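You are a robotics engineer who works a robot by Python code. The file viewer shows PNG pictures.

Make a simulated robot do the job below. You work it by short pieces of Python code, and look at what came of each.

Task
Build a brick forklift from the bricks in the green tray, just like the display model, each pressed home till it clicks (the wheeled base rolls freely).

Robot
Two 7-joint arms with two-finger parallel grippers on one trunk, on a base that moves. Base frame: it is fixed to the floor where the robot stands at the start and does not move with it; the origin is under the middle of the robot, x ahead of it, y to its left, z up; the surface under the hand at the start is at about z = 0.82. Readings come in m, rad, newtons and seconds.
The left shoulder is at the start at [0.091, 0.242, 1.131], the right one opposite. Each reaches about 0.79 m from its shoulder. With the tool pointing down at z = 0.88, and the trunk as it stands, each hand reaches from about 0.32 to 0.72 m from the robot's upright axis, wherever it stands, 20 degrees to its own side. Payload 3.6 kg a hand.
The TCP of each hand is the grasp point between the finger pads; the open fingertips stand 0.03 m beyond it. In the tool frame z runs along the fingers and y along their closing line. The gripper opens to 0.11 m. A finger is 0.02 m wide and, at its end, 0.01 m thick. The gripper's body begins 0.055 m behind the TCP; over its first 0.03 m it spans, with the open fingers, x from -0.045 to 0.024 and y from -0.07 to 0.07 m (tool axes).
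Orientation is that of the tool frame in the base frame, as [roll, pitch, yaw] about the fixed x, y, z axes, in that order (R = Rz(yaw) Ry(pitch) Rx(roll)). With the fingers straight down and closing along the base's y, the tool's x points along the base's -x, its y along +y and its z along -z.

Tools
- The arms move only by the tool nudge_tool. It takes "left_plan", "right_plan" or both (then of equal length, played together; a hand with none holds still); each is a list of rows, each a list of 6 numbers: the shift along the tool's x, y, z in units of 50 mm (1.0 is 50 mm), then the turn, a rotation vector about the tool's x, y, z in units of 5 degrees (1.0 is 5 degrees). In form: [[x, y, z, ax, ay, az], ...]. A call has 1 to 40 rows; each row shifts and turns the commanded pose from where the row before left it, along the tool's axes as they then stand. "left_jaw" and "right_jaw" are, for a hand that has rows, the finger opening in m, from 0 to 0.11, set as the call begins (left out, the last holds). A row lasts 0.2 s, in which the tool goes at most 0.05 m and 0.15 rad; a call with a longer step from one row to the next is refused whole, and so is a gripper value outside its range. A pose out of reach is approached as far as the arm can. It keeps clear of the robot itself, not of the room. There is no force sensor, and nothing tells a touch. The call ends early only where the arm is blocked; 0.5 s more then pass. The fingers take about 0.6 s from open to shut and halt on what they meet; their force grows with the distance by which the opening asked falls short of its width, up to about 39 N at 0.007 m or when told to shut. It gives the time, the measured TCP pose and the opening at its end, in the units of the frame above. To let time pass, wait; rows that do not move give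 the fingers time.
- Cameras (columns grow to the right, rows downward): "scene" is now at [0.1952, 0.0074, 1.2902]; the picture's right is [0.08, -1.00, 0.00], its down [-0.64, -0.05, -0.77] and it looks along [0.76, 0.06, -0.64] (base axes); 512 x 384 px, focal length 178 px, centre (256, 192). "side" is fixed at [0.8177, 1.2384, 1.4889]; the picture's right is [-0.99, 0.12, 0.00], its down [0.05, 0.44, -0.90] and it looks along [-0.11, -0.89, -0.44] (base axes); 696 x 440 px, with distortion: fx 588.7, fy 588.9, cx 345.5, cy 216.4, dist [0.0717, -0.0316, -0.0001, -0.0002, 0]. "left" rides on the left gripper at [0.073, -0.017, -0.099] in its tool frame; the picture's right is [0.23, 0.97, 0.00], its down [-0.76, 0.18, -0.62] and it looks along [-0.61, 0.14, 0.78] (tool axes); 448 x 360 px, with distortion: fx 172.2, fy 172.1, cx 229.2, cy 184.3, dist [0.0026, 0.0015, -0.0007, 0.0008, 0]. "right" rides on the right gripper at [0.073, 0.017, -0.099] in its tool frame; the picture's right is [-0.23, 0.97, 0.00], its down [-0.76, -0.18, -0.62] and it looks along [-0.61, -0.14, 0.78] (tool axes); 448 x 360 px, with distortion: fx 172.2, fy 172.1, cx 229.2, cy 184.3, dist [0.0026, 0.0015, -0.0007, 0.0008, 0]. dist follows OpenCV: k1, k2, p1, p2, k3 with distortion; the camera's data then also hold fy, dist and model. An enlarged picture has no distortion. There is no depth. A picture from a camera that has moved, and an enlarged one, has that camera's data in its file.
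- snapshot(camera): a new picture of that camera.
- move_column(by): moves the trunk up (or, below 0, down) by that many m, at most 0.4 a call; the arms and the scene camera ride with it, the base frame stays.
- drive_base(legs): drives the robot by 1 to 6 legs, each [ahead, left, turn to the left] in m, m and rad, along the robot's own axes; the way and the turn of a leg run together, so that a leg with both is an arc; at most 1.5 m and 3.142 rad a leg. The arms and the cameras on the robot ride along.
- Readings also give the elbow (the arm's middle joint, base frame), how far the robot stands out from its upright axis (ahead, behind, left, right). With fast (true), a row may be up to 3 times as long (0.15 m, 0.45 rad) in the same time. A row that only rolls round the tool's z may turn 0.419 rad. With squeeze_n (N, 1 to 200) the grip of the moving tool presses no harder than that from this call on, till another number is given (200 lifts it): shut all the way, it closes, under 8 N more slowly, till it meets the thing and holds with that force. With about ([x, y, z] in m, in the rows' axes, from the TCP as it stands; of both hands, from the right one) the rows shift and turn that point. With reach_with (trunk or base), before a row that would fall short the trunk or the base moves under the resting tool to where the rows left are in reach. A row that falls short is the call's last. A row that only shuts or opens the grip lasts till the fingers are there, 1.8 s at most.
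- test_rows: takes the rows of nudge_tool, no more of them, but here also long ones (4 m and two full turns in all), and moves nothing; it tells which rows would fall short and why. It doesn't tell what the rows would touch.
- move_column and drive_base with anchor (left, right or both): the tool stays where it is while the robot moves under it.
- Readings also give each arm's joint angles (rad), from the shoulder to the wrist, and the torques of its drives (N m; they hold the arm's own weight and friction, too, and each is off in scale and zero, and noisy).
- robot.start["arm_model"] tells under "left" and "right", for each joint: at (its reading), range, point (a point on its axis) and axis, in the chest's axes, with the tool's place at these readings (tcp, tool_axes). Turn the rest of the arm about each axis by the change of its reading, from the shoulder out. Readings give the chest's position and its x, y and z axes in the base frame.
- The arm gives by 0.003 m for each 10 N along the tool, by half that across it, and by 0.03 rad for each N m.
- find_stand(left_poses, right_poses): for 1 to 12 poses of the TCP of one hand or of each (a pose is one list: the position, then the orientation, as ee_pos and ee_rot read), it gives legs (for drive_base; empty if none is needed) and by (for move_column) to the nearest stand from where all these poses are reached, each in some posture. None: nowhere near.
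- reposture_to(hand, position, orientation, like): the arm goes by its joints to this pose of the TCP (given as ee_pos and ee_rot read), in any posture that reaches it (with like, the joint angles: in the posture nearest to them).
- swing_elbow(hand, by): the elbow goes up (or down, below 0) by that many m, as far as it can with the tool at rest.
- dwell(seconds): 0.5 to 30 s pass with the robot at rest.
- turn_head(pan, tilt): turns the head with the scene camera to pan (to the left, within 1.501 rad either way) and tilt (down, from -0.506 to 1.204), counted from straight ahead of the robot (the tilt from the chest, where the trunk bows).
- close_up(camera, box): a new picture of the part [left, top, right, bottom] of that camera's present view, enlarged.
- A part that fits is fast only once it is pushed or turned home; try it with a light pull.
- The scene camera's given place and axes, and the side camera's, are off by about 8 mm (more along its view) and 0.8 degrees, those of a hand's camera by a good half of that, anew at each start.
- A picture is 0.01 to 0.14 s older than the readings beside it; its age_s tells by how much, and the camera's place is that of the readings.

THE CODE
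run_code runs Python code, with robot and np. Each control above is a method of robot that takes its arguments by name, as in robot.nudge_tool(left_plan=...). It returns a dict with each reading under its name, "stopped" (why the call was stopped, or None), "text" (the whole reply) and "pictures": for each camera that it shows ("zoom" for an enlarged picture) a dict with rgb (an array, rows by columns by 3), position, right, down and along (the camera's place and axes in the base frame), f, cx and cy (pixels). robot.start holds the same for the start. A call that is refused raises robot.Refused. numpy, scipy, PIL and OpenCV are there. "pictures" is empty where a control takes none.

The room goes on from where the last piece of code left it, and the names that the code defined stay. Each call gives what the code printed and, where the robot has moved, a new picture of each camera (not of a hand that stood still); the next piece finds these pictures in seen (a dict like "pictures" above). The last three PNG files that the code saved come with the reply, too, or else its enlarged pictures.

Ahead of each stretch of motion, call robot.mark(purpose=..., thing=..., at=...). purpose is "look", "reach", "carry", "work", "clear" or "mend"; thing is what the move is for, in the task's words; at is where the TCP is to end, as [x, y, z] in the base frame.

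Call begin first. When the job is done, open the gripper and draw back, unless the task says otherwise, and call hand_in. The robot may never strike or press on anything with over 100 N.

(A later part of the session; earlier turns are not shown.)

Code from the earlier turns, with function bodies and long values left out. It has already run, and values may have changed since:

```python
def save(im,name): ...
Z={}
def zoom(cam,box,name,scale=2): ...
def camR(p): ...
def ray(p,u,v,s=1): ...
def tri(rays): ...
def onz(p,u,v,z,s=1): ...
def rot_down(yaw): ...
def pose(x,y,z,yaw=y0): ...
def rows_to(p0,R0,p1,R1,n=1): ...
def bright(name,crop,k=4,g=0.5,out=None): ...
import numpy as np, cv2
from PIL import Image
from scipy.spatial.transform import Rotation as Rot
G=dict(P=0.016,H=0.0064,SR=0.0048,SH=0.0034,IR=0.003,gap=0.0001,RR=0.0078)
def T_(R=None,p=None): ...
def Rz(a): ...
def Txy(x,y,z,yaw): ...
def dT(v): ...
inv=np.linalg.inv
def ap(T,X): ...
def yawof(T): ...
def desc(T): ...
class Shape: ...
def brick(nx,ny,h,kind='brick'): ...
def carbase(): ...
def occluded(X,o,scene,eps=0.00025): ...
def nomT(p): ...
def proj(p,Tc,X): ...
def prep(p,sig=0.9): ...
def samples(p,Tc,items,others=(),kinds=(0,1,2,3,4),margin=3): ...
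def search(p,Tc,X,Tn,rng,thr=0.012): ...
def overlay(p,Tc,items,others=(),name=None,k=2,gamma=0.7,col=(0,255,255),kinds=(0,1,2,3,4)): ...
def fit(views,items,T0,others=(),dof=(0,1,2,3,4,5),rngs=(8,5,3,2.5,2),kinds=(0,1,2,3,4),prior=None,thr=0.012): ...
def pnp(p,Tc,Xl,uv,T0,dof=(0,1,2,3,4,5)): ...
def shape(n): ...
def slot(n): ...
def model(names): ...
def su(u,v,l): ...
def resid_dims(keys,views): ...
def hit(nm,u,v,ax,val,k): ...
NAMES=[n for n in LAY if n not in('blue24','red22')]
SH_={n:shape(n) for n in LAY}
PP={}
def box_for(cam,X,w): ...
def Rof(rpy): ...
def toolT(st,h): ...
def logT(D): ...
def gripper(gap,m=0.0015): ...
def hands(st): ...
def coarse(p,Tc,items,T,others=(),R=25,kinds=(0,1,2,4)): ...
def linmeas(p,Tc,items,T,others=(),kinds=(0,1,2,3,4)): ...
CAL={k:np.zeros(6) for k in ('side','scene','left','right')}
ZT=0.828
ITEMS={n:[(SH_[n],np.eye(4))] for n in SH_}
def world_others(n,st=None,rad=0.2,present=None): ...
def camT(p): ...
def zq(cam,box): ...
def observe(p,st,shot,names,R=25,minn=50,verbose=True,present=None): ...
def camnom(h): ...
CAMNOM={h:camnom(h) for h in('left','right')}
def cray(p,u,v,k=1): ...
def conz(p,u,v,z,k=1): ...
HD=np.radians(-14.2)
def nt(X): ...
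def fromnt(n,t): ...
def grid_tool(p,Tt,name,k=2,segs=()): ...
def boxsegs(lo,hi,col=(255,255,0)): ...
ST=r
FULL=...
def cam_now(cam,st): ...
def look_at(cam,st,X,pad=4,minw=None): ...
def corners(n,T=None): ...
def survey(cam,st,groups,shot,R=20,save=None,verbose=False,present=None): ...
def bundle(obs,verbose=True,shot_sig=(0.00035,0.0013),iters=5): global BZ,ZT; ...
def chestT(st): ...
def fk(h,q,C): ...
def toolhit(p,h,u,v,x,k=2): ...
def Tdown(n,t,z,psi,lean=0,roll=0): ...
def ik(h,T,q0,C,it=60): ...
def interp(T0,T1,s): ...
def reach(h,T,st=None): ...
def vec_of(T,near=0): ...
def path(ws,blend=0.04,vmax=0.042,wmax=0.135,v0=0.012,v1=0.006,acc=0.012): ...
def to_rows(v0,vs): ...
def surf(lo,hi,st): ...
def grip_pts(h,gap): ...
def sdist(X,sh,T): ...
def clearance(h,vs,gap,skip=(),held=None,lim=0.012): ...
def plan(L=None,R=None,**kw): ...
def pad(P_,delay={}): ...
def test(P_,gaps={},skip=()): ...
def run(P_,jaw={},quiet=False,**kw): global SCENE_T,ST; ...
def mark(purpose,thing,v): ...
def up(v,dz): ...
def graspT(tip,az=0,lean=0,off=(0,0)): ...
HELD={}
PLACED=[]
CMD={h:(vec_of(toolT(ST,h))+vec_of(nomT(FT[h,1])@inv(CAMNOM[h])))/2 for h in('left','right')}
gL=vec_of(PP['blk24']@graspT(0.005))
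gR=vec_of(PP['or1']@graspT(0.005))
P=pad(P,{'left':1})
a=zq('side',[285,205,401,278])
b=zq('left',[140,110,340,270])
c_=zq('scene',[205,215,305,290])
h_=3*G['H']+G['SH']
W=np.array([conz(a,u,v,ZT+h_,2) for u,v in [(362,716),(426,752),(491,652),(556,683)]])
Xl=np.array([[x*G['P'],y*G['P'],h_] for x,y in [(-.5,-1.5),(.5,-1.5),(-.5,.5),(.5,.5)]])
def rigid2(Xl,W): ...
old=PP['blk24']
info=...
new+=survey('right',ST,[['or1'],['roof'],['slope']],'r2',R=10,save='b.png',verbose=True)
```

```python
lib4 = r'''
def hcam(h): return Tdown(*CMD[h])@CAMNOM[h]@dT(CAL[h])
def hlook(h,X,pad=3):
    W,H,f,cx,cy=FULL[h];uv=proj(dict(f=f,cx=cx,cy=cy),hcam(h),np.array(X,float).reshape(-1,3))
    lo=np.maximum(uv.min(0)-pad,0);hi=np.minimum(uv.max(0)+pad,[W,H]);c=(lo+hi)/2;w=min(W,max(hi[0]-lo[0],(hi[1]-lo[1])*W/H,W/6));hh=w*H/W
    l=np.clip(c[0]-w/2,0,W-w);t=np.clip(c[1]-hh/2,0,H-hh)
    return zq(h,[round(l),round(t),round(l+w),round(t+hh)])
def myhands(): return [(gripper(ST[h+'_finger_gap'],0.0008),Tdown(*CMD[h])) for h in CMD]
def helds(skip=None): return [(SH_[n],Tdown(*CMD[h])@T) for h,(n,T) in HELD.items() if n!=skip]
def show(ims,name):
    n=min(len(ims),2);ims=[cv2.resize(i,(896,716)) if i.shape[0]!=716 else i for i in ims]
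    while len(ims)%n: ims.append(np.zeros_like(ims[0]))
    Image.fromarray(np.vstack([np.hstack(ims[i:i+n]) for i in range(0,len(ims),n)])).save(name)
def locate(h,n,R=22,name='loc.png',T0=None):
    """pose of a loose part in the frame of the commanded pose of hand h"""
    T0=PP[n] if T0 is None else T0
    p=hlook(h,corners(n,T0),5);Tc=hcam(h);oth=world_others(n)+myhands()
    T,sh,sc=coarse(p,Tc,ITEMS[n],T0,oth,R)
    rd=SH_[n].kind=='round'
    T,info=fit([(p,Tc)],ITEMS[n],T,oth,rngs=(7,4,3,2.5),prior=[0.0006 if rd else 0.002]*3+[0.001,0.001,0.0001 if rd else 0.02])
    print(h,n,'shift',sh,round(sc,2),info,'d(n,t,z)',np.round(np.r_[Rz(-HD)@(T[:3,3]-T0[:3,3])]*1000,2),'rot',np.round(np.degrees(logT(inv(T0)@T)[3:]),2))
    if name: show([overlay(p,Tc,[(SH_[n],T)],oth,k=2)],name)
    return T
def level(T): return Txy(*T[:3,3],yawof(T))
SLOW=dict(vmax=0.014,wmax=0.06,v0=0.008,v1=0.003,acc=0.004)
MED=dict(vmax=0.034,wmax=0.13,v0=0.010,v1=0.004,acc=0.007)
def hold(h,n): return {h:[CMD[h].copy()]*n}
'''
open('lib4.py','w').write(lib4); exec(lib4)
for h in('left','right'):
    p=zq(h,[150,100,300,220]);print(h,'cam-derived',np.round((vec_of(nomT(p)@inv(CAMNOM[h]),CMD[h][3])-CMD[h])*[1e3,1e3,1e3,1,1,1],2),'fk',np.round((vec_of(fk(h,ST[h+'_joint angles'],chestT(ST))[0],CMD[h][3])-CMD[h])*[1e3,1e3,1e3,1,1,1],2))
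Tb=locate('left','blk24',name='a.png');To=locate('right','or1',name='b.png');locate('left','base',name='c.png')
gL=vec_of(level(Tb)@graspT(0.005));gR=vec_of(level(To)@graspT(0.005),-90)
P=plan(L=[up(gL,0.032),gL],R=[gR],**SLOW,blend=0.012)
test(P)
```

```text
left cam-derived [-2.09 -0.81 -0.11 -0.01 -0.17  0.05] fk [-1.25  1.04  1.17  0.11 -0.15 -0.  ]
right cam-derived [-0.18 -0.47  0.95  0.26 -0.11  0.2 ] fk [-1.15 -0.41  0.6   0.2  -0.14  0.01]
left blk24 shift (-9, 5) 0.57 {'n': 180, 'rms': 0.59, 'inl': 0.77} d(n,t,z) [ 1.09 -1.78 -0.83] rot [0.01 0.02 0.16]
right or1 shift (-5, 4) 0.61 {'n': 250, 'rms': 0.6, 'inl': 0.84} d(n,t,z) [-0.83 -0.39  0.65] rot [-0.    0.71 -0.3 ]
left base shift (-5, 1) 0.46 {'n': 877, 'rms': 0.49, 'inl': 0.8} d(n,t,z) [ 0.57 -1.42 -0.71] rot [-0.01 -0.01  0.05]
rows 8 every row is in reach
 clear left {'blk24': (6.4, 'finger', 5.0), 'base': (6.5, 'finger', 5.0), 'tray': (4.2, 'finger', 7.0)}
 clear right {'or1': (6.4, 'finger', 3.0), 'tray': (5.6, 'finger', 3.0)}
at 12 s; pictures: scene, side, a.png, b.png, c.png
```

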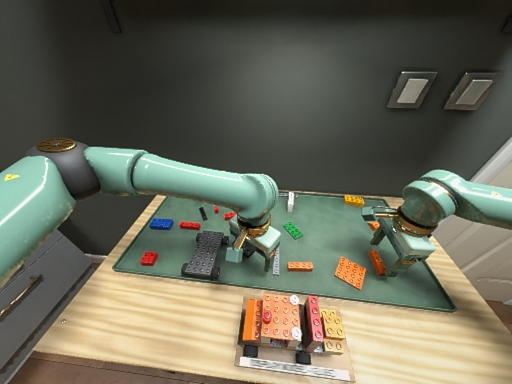

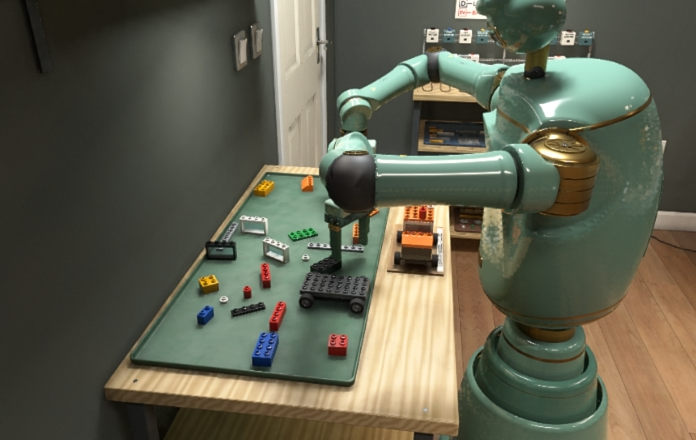

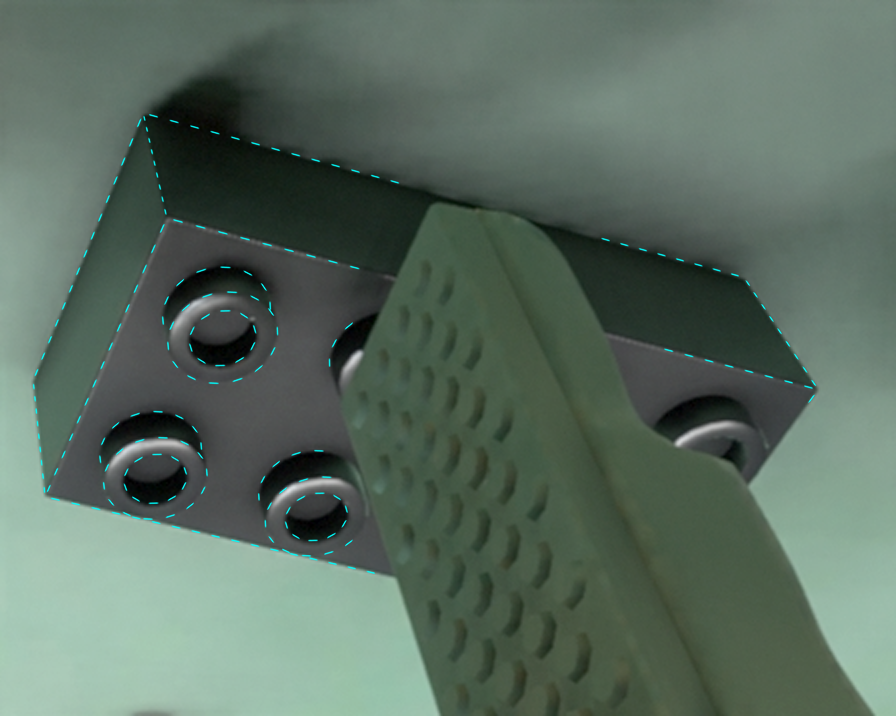

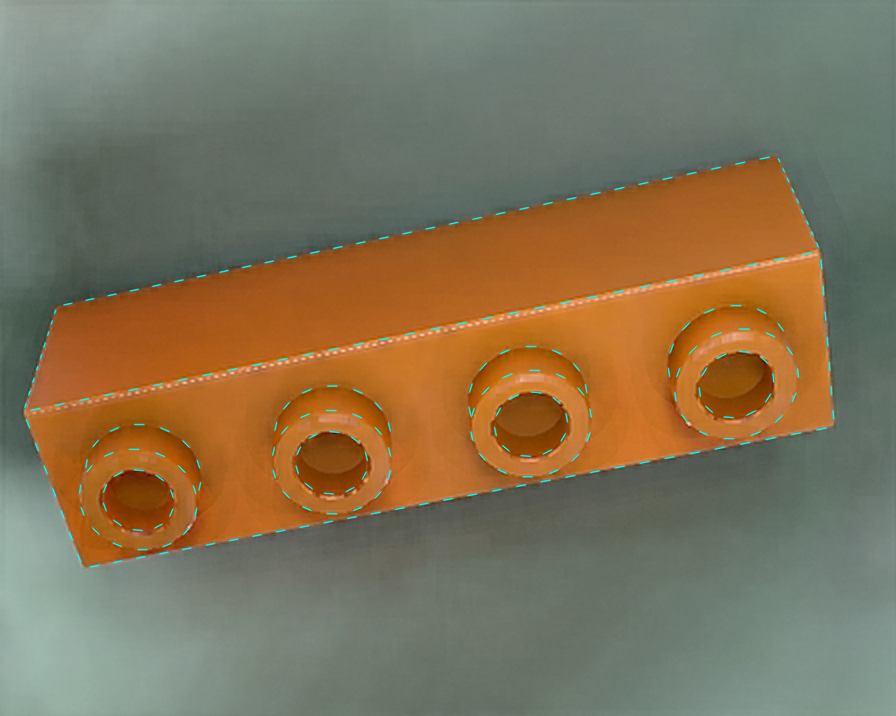

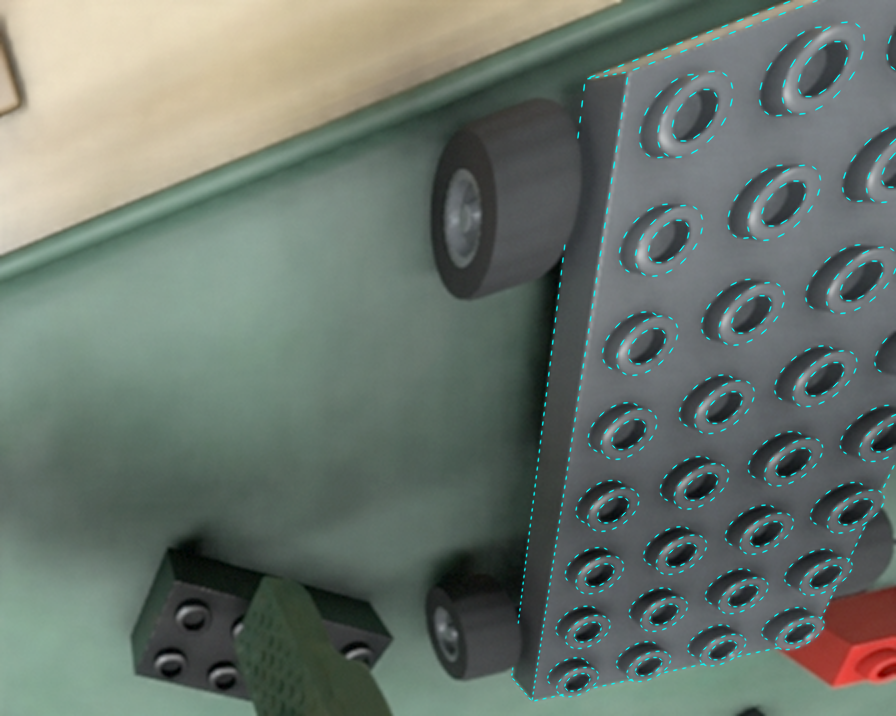

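```python
mark('reach','black 2x4 brick and orange 1x4 brick',gL)
run(P)
Tb=locate('left','blk24',name='a.png',T0=Tb);To=locate('right','or1',name='b.png',T0=To)
for h,T in(('left',Tb),('right',To)): print(h,desc(inv(Tdown(*CMD[h]))@T))
```

```text
left t=14.6 at [674.3 339.2 856.9] [-3.585e+01 -2.300e-01 -3.000e-02] meas-cmd [0.34 0.51 1.56] [ 0.09 -0.23 -0.03] gap 0.0779 q [1.721, 0.363, -1.778, 1.695, 1.983, -1.62, 1.183] tq [14.99, 0.03, 6.48, -0.14, -0.1, -0.04, 0.06]
right t=14.6 at [659.5 -29.3 857.8] [-89.08  -0.11   0.26] meas-cmd [-0.01 -1.23  0.98] [-0.14 -0.11  0.26] gap 0.078 q [1.824, 1.075, -1.92, 1.948, -2.101, 1.525, -1.134] tq [11.56, 0.0, 5.68, 0.25, 0.06, -0.02, -0.14]
left blk24 shift (2, -9) 0.46 {'n': 314, 'rms': 0.82, 'inl': 0.57} d(n,t,z) [-0.67  0.52 -1.43] rot [ 0.28 -0.01 -0.34]
right or1 shift (-4, -5) 0.61 {'n': 247, 'rms': 0.56, 'inl': 0.86} d(n,t,z) [-0.53  0.58 -0.7 ] rot [-0.01  0.03  0.15]
left p(mm)=[8.500e-01 3.000e-02 3.343e+01] rpy=[-1.7971e+02 -2.0000e-02  3.4000e-01]
right p(mm)=[ 0.58 -0.51 32.7 ] rpy=[ 1.7999e+02 -7.4000e-01 -1.5000e-01]
at 15 s; pictures: scene, right, left, side, a.png, b.png
```

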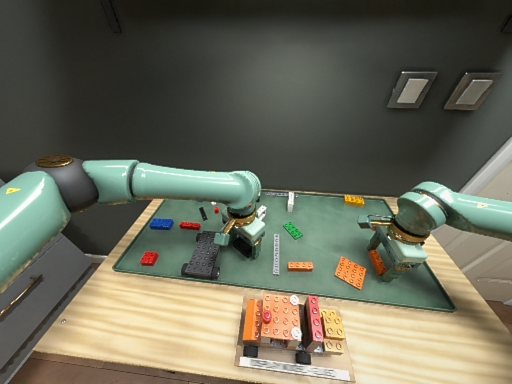

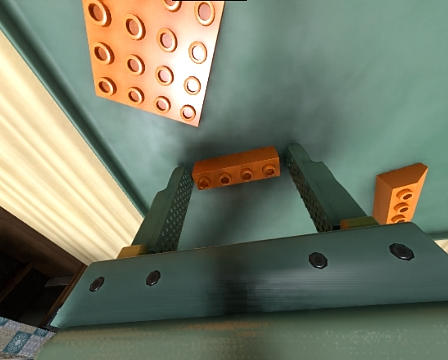

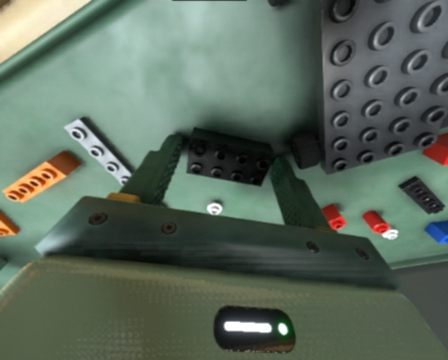

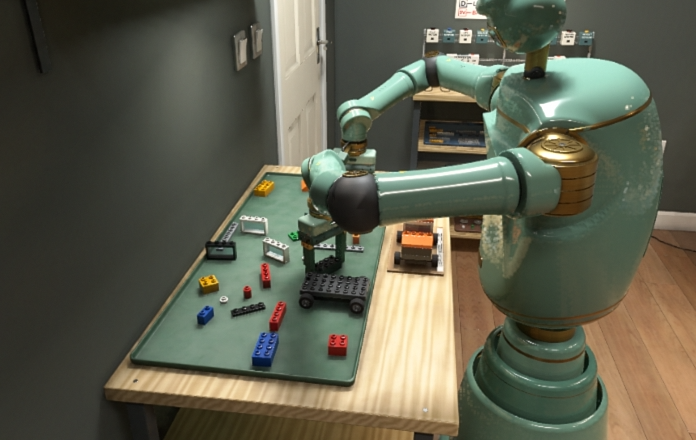

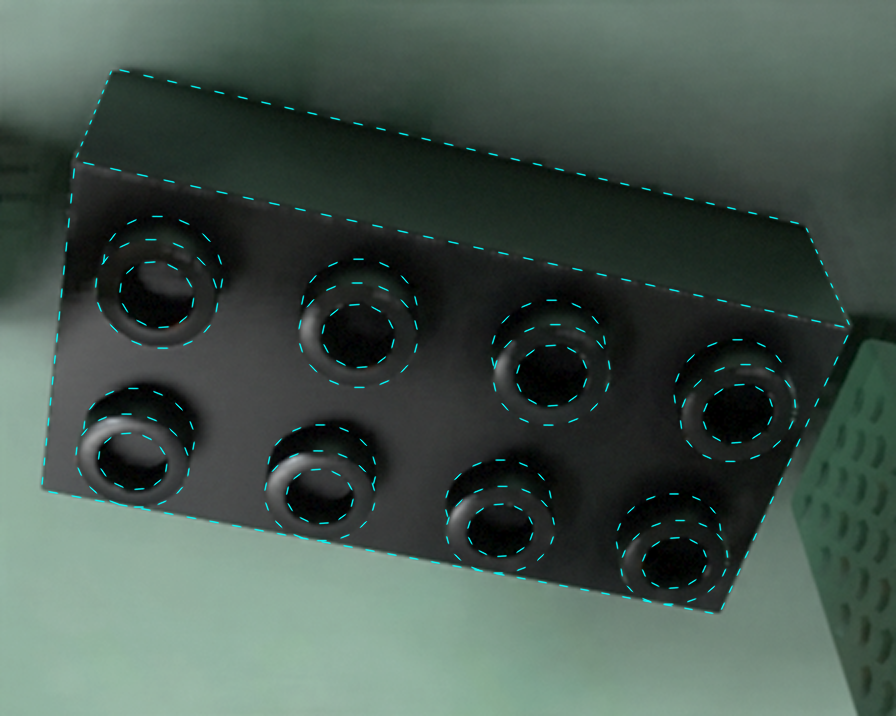

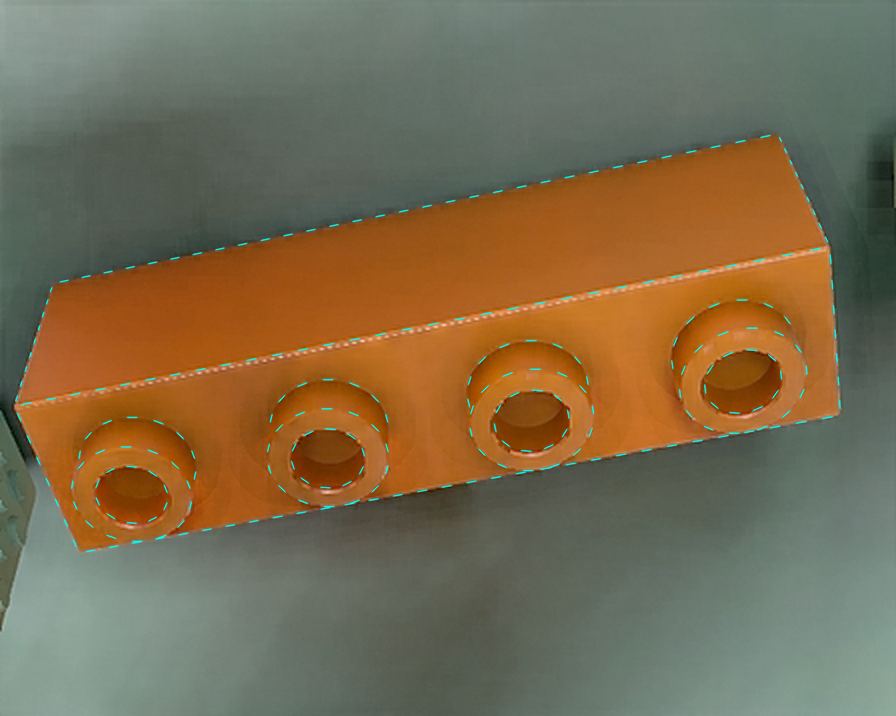

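```python
THING=dict(blk24='black 2x4 brick',or1='orange 1x4 brick',or2='orange 1x4 brick',blue12='blue 1x2 brick',green='green 2x4 plate',greyR='grey 1x8 plate',greyL='grey 1x8 plate',red1='red 1x4 brick',red2='red 1x4 brick',yel24='yellow 2x4 brick',yel22='yellow 2x2 brick',slope='orange slope brick',blkpl='black 1x4 plate',ww1='white window',ww2='white window',bw='black window',roof='orange 4x4 plate',redr='red round brick',wr1='white round plate',wr2='white round plate')
run({**hold('left',1),**hold('right',1)},{'left':0.05,'right':0.05})
def inhand(h,n,T,name=None,R=14):
    Tt=Tdown(*CMD[h]);p=hlook(h,corners(n,T),5);Tc=hcam(h);oth=myhands()
    T1,sh,sc=coarse(p,Tc,ITEMS[n],T,oth,R) if R else (T,0,0)
    rd=SH_[n].kind=='round'
    T1,info=fit([(p,Tc)],ITEMS[n],T1,oth,rngs=(6,4,3,2.5),prior=[0.0006 if rd else 0.002]*3+[0.002,0.002,0.0001 if rd else 0.02])
    HELD[h]=(n,inv(Tt)@T1);print('in hand',h,n,sh,info,desc(HELD[h][1]))
    if name: show([overlay(p,Tc,[(SH_[n],T1)],oth,k=2)],name)
inhand('left','blk24',Tb);inhand('right','or1',To)
PP.pop('blk24');PP.pop('or1')
def place_vec(h,Tcar=None,dz=0.0,near=None,sl=None,d=(0,0)):
    n,Th=HELD[h];Tcar=PP['base'] if Tcar is None else Tcar
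    return vec_of(Tcar@T_(None,[d[0],d[1],dz])@(slot(n) if sl is None else sl)@inv(Th),CMD[h][3] if near is None else near)
v=place_vec('left',dz=0.012);print(v)
P=plan(L=[up(CMD['left'],0.06),up(v,0.016),v],**MED,blend=0.02)
if test(P):
    mark('carry',THING['blk24'],place_vec('left'));run(P)
```

```text
left t=15.2 at [674.1 337.8 857.6] [-3.585e+01 -2.300e-01 -3.000e-02] meas-cmd [ 0.17 -0.87  2.26] [ 0.09 -0.23 -0.03] gap 0.0628 q [1.719, 0.361, -1.778, 1.691, 1.981, -1.621, 1.18] tq [15.38, -0.57, 6.53, 0.16, -0.08, -0.01, 0.07]
right t=15.2 at [659.6 -29.4 857.4] [-89.08  -0.11   0.26] meas-cmd [ 0.01 -1.32  0.58] [-0.14 -0.11  0.26] gap 0.0628 q [1.824, 1.075, -1.918, 1.948, -2.101, 1.525, -1.133] tq [11.37, -0.19, 5.67, 0.45, -0.01, -0.02, -0.06]
in hand left blk24 (1, 2) {'n': 290, 'rms': 0.9, 'inl': 0.51} p(mm)=[ 1.23  0.15 32.33] rpy=[-1.7972e+02  1.2000e-01  2.7000e-01]
in hand right or1 (2, 1) {'n': 215, 'rms': 0.6, 'inl': 0.82} p(mm)=[ 0.57 -0.24 32.34] rpy=[ 1.7998e+02 -7.6000e-01 -1.6000e-01]
[ 0.68760234  0.43599237  0.90056737 -1.38413466  0.12400218 -0.27862431]
rows 10 every row is in reach
 clear left {'base': (8.5, 'held', 9.0)}
left t=17.6 at [687.2 437.2 901.6] [-1.65 -0.   -0.09] meas-cmd [-0.36  1.25  1.03] [-0.26 -0.12  0.19] gap 0.0628 q [1.887, 0.623, -1.854, 1.799, 2.094, -1.606, 1.585] tq [14.63, -1.0, 6.5, -0.65, -0.05, -0.01, 0.07]
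at 18 s; pictures: scene, right, left, side, 116_zoom.png, 117_zoom.png
```

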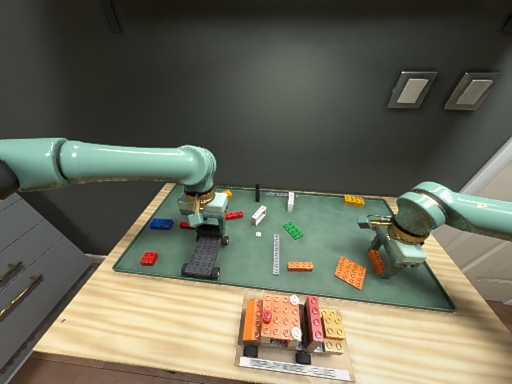

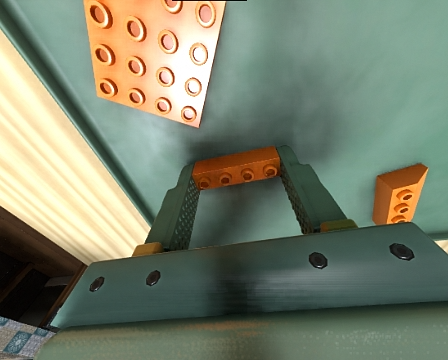

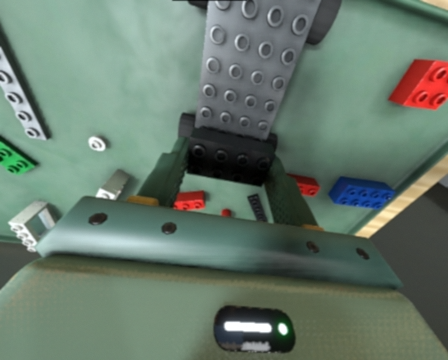

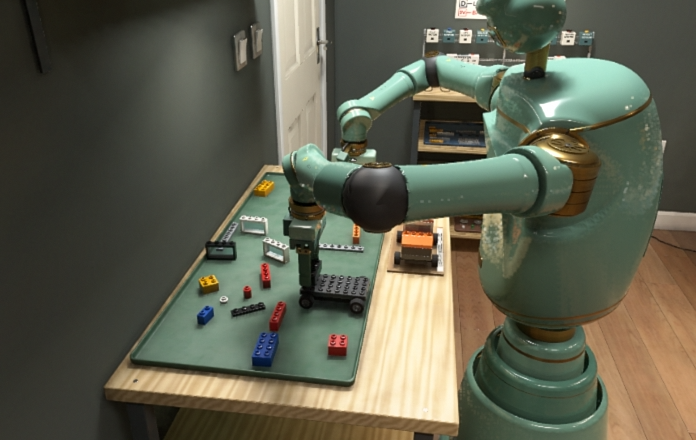

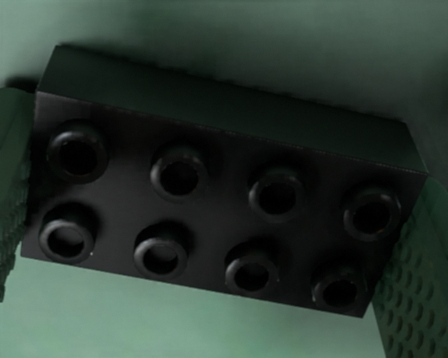

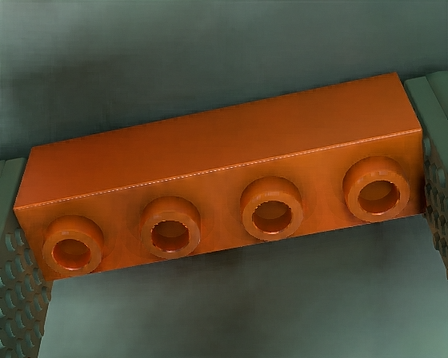

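```python
lib5 = r'''
CAR={}   # the car's pose in the frame of each hand's commanded pose
def car_items(): return [(SH_['base'],np.eye(4))]+[(SH_[n],SLOT[n]) for n in PLACED]
def car_views(h,T,oth,maxw=130):
    W,H,f,cx,cy=FULL[h];Tc=hcam(h);full=dict(f=f,cx=cx,cy=cy,rgb=np.zeros((H,W,3)))
    X,_,_,_=samples(full,Tc,[(s,T@t) for s,t in car_items()],oth,kinds=(0,1))
    uv=proj(full,Tc,X);ext=uv.max(0)-uv.min(0);k=int(ext[0]/W<ext[1]/H)
    n=int(np.clip(np.ceil(ext[k]/(maxw*(H/W if k else 1))),1,3));e=np.linspace(uv[:,k].min()-1e-6,uv[:,k].max()+1e-6,n+1)
    return [hlook(h,X[(uv[:,k]>=e[i])&(uv[:,k]<e[i+1])],6) for i in range(n)][::-1]
def carloc(h,R=16,T0=None,pic=None):
    T0=CAR.get(h,PP['base']) if T0 is None else T0;Tc=hcam(h);oth=myhands()+helds();it=car_items()
    V=car_views(h,T0,oth);T=T0;sh=0
    if R: T,sh,sc=coarse(V[0],Tc,it,T0,oth,R)
    T,info=fit([(p,Tc) for p in V],it,T,oth,rngs=(7,4,3,2.5),prior=[0.003]*3+[0.004,0.004,0.02])
    CAR[h]=T;D=inv(PP['base'])@T
    print(' car in',h,sh,info,'vs map: d',np.round(D[:3,3]*1000,2),'rot',np.round(np.degrees(logT(D)[3:]),2))
    ims=[overlay(p,Tc,[(s,T@t) for s,t in it],oth,k=2) for p in V]
    if pic: show(ims,pic)
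    return T,ims
def rel(h,name='a.png',R=16,Rh=8,side=True):
    n,Th=HELD[h];Tt=Tdown(*CMD[h]);Tc=hcam(h);T0=Tt@Th;rd=SH_[n].kind=='round'
    p=hlook(h,corners(n,T0),7);oth=myhands()+[(s,CAR.get(h,PP['base'])@t) for s,t in car_items()]
    T1,sh,sc=coarse(p,Tc,ITEMS[n],T0,myhands(),Rh) if Rh else (T0,0,0)
    T1,info=fit([(p,Tc)],ITEMS[n],T1,oth,rngs=(6,4,3,2.5),prior=[0.0005 if rd else 0.001]*3+[0.003,0.003,0.0001 if rd else 0.02])
    D=inv(T0)@T1;HELD[h]=(n,inv(Tt)@T1);print(' held',n,sh,info,'moved in the grip',np.round(D[:3,3]*1000,2),np.round(np.degrees(logT(D)[3:]),2))
    T,ims=carloc(h,R)
    E=inv(T@SLOT[n])@T1;print(' => hand cam: part - slot (mm)',np.round(E[:3,3]*1000,2),'rot (deg)',np.round(np.degrees(logT(E)[3:]),2))
    ims=[overlay(p,Tc,[(SH_[n],T1)],oth,k=2)]+ims[:2]
    if side: ims.append(fixed_rel('side',n,inv(T)@T1))
    if name: show(ims,name)
    return E
def fixed_rel(cam,n,Tin,R=10,free=True):
    """the car (flat on the tray) and the part n (Tin: its guessed pose in the car) in a fixed camera"""
    T0=PP['base'];p=look_at(cam,ST,np.vstack([corners('base'),corners(n,T0@Tin)]));Tc=camT(p);oth=hands(ST);it=[x for x in car_items() if x[0] is not SH_[n] and not any(x[1] is SLOT[m] for m in [n])]
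    T,info=fit([(p,Tc)],it,T0,oth+[(SH_[n],T0@Tin)],rngs=(6,4,2.5,2),prior=[0.003,0.003,0.0004,0.002,0.004,0.01])
    o2=oth+[(s,T@t) for s,t in it]
    T1,i2=fit([(p,Tc)],ITEMS[n],T@Tin,o2,rngs=(4,2.5,2),prior=[0.001,0.0001,0.001,0.001,0.004,0.002])
    E=inv(T@SLOT[n])@T1;D=inv(T0)@T
    print(' => %s cam: part - slot (mm)'%cam,np.round(E[:3,3]*1000,2),'rot',np.round(np.degrees(logT(E)[3:]),2),i2['inl'],i2['n'],'| car vs map',np.round(D[:3,3]*1000,2),np.round(np.degrees(logT(D)[3:]),2),info['inl'])
    a=overlay(p,Tc,[(SH_[n],T1)],o2,k=2);Z['last_'+cam]=p
    uv=proj(p,Tc,T1[:3,3][None])[0]*2;x0=int(np.clip(uv[0]-448,0,a.shape[1]-896));y0=int(np.clip(uv[1]-358,0,a.shape[0]-716))
    return a[y0:y0+716,x0:x0+896]
'''
open('lib5.py','w').write(lib5); exec(lib5)
SLOT={n:slot(n) for n in NAMES}
E=rel('left')
```

```text
held blk24 (0, 0) {'n': 316, 'rms': 0.65, 'inl': 0.68} moved in the grip [-0.03 -0.21 -0.01] [-0.58  0.2   0.43]
 car in left (-4, -6) {'n': 924, 'rms': 0.99, 'inl': 0.57} vs map: d [ 0.32  0.85 -1.8 ] rot [-0.19 -0.15  0.26]
 => hand cam: part - slot (mm) [-0.32 -0.88 13.91] rot (deg) [-0.39  0.35  0.17]
 => side cam: part - slot (mm) [-0.41 -0.88 13.91] rot [-0.37  0.62  0.13] 0.79 167 | car vs map [-0.01 -0.15  0.03] [0.07 0.05 0.05] 0.85
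at 18 s; pictures: a.png
```

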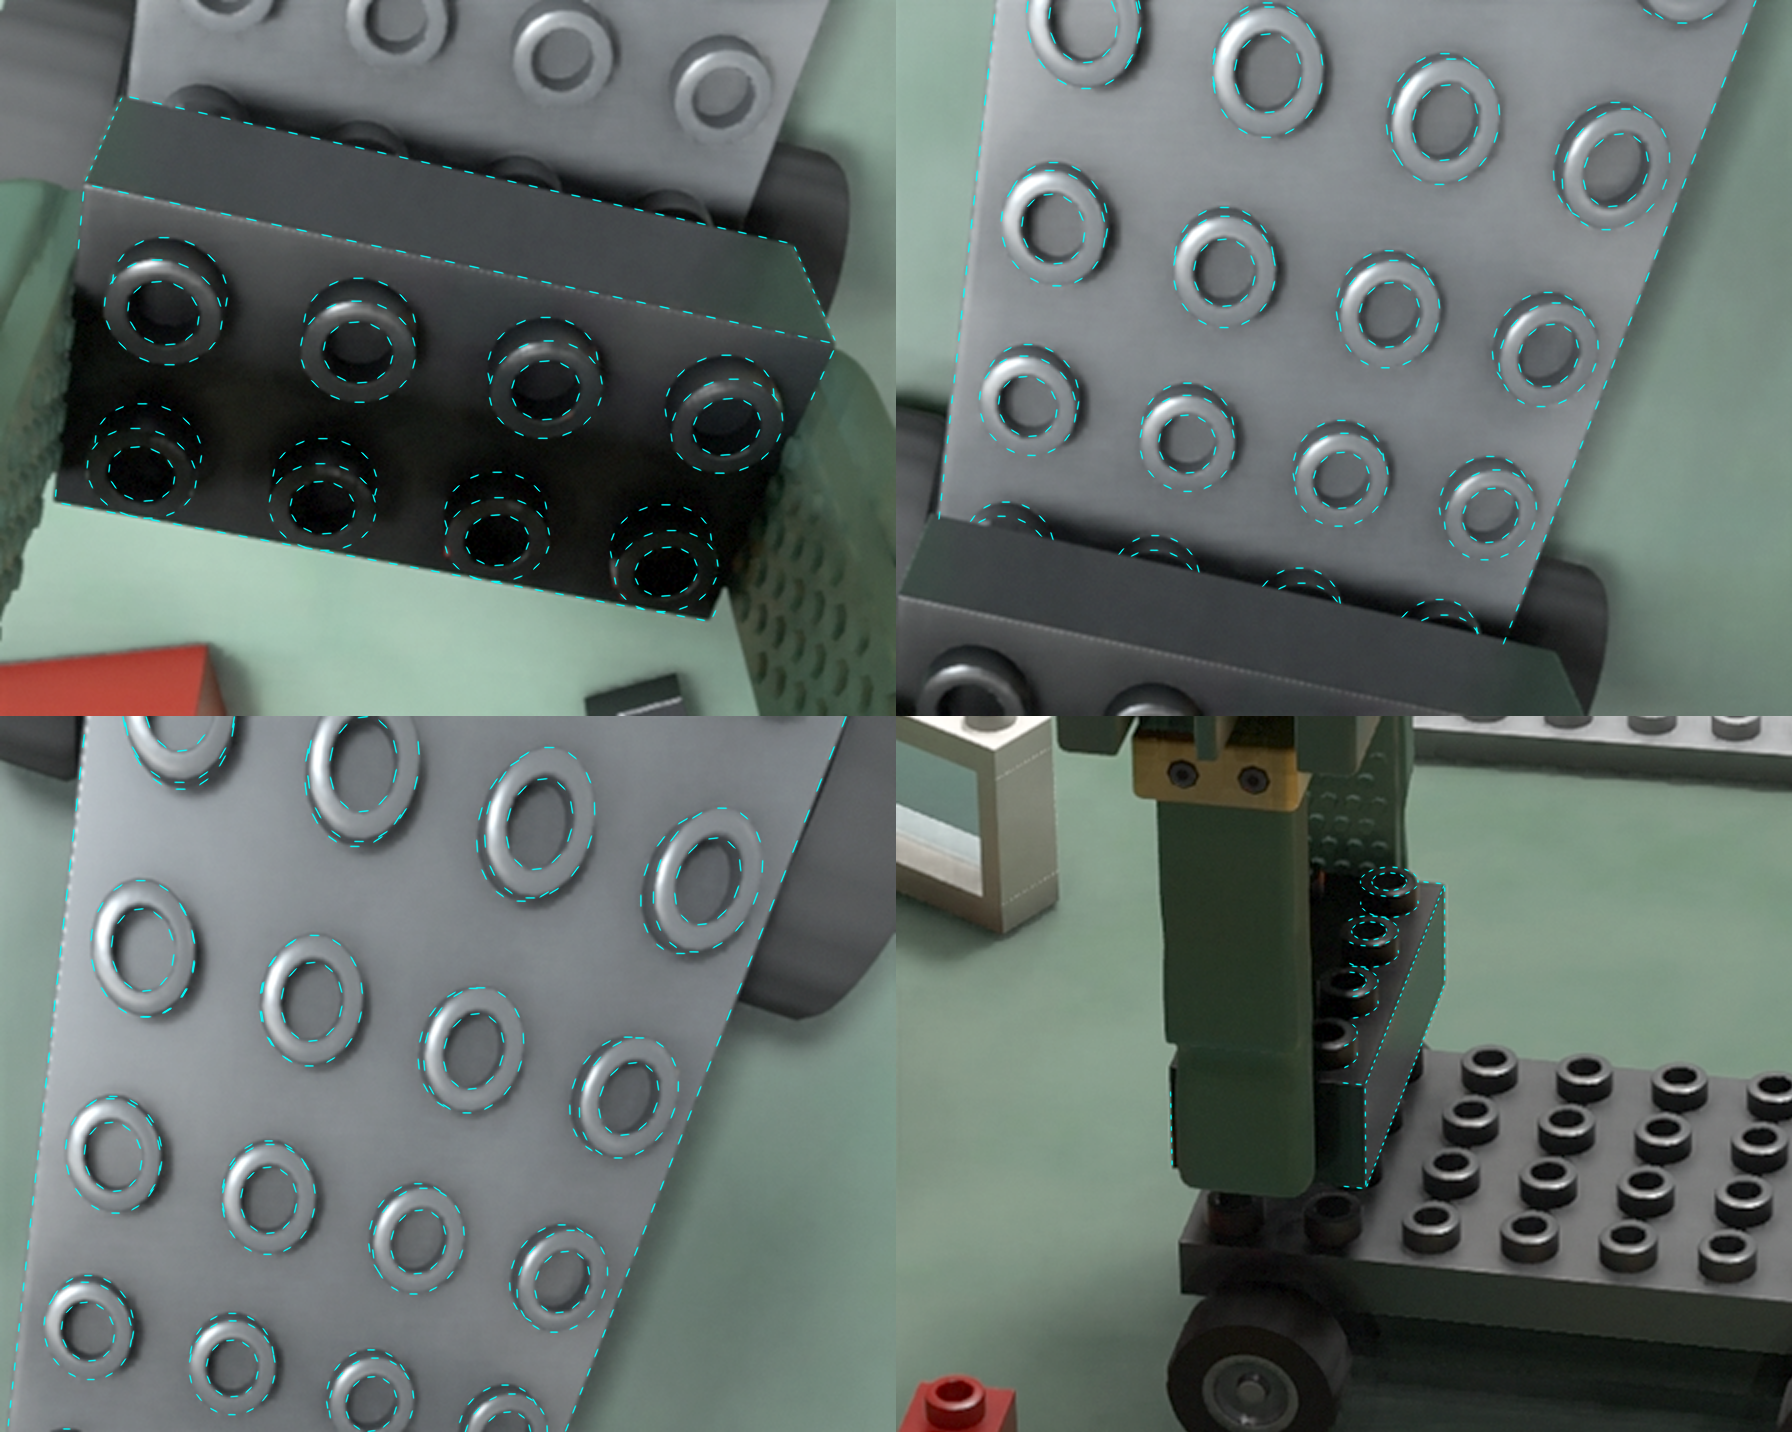

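```python
def corr(h,E,dz,tilt=0.0,d=(0,0),lat=1.0):
    n,Th=HELD[h];Tt=Tdown(*CMD[h]);Tp=Tt@Th;Rc=Rz(yawof(CAR[h]@SLOT[n]));l=logT(E)
    rv=-Rc@np.array([l[3]*tilt,l[4]*tilt,0 if SH_[n].kind=='round' else l[5]*lat])
    Tn=T_(Rot.from_rotvec(rv).as_matrix()@Tp[:3,:3],Tp[:3,3]+Rc@np.array([d[0]-l[0]*lat,d[1]-l[1]*lat,dz-l[2]]))
    return vec_of(Tn@inv(Th),CMD[h][3])
v=corr('left',E,0.0045);print(v-CMD['left'])
run(plan(L=[v],**SLOW));E=rel('left',R=8)
```

```text
[-3.41477068e-04 -8.76032910e-04 -9.41468880e-03 -1.70880213e-01
  0.00000000e+00 -1.11022302e-16]
left t=18.3 at [686.6 435.5 894.2] [-1.76 -0.   -0.15] meas-cmd [-0.62  0.43  3.05] [-0.21 -0.12  0.13] gap 0.0628 q [1.868, 0.618, -1.857, 1.796, 2.068, -1.59, 1.587] tq [15.29, -0.48, 6.4, -0.28, -0.14, 0.03, 0.06]
 held blk24 (0, 0) {'n': 303, 'rms': 0.69, 'inl': 0.65} moved in the grip [-0.07 -0.03 -0.05] [-0.05  0.09  0.01]
 car in left (4, 4) {'n': 873, 'rms': 0.96, 'inl': 0.6} vs map: d [-0.21 -0.02 -1.8 ] rot [-0.23 -0.34  0.21]
 => hand cam: part - slot (mm) [0.46 0.82 4.61] rot (deg) [-0.39  0.63  0.06]
 => side cam: part - slot (mm) [0.36 0.81 4.19] rot [-0.39  0.62  0.04] 0.65 141 | car vs map [ 0.16 -0.43  0.25] [0.08 0.06 0.04] 0.86
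at 18 s; pictures: scene, left, side, a.png
```

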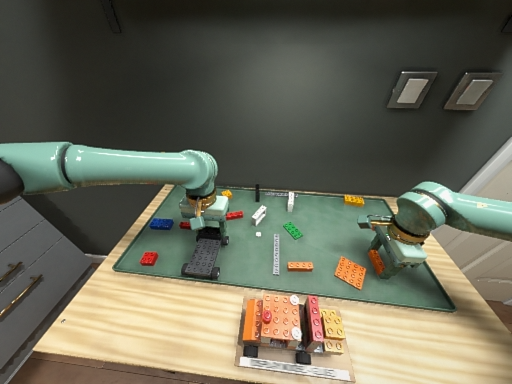

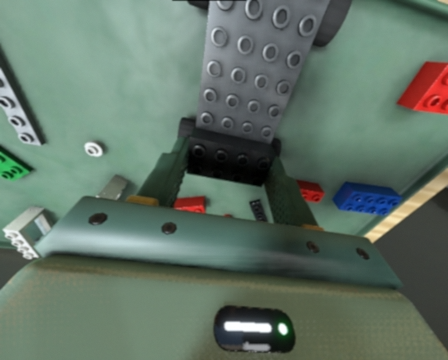

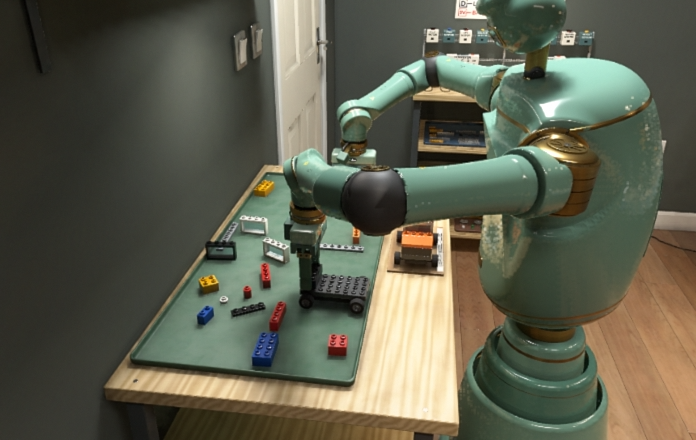

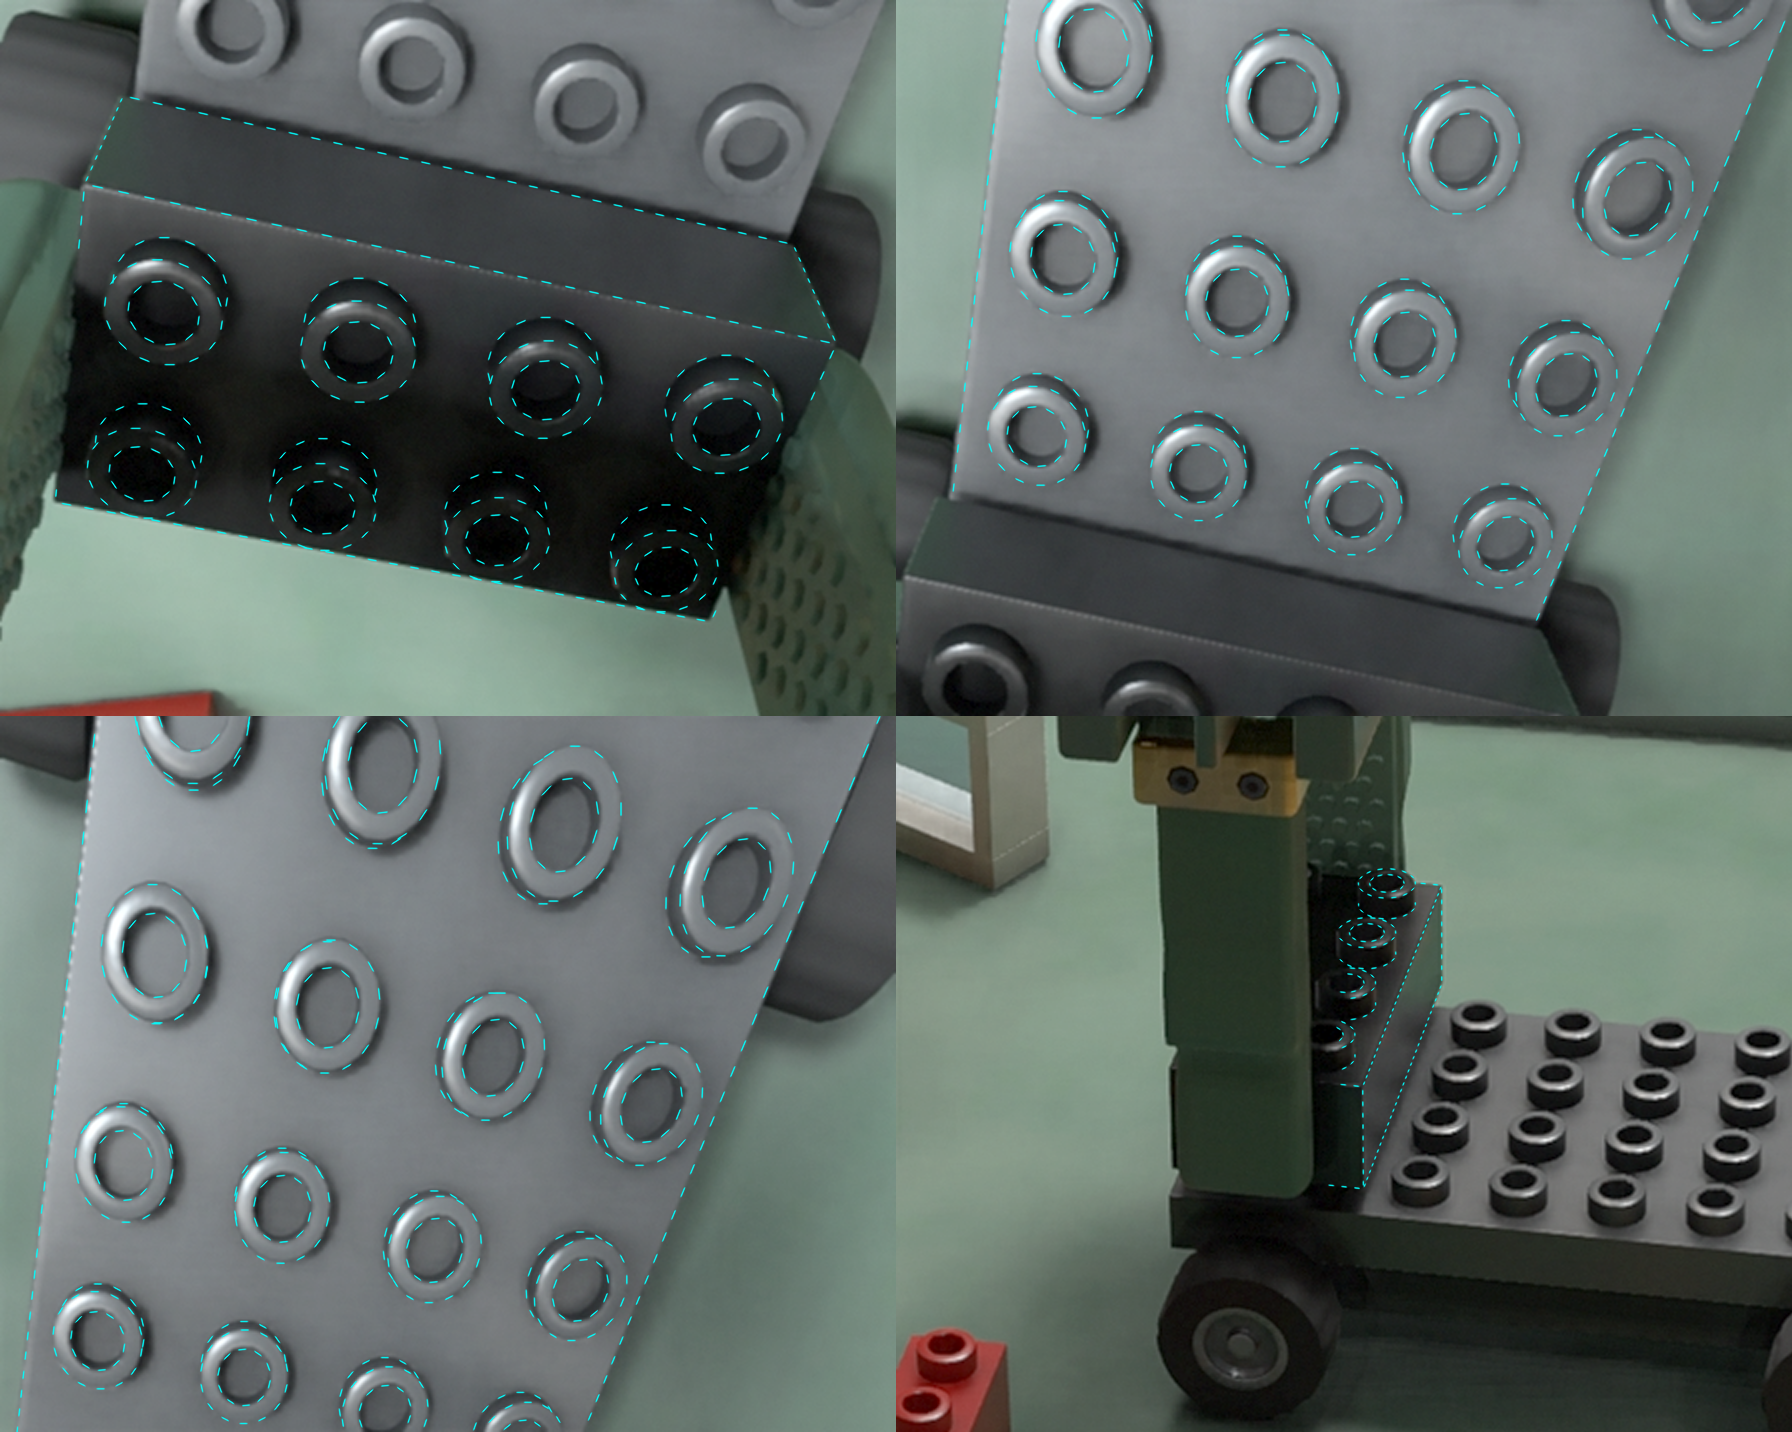

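```python
def press(h,E,dz,first=0.0003,step=0.002,tail=1,**kw):
    v1=corr(h,E,E[2,3]-first,**kw);v2=corr(h,E,dz,**kw);n=max(1,int(np.ceil(abs(v2[2]-v1[2])/step)))
    return {h:[v1]+[v1+(v2-v1)*(i+1)/n for i in range(n)]+[v2]*tail}
mark('work',THING['blk24'],corr('left',E,0))
run(press('left',E,0.0));Ecmd=0.0
E=rel('left',R=20)
```

```text
left t=19.4 at [687.3 435.7 892.5] [-1.59  0.23 -0.03] meas-cmd [-0.42 -0.21  5.95] [0.02 0.11 0.24] gap 0.0628 q [1.862, 0.621, -1.855, 1.794, 2.063, -1.587, 1.581] tq [11.9, -1.03, 4.77, -0.13, 0.0, 0.14, 0.09]
 held blk24 (0, 0) {'n': 304, 'rms': 0.69, 'inl': 0.65} moved in the grip [0.1  0.04 0.1 ] [ 0.03 -0.09 -0.03]
 car in left (-3, -7) {'n': 901, 'rms': 0.95, 'inl': 0.6} vs map: d [-0.2  -0.   -5.29] rot [-0.24 -0.5   0.07]
 => hand cam: part - slot (mm) [ 0.09 -0.09  3.72] rot (deg) [-0.35  0.7   0.11]
 => side cam: part - slot (mm) [ 0.19 -0.1   3.06] rot [-0.34 -0.17  0.12] 0.57 152 | car vs map [-0.16 -0.45  0.14] [0.05 0.05 0.04] 0.85
at 19 s; pictures: scene, side, a.png
```

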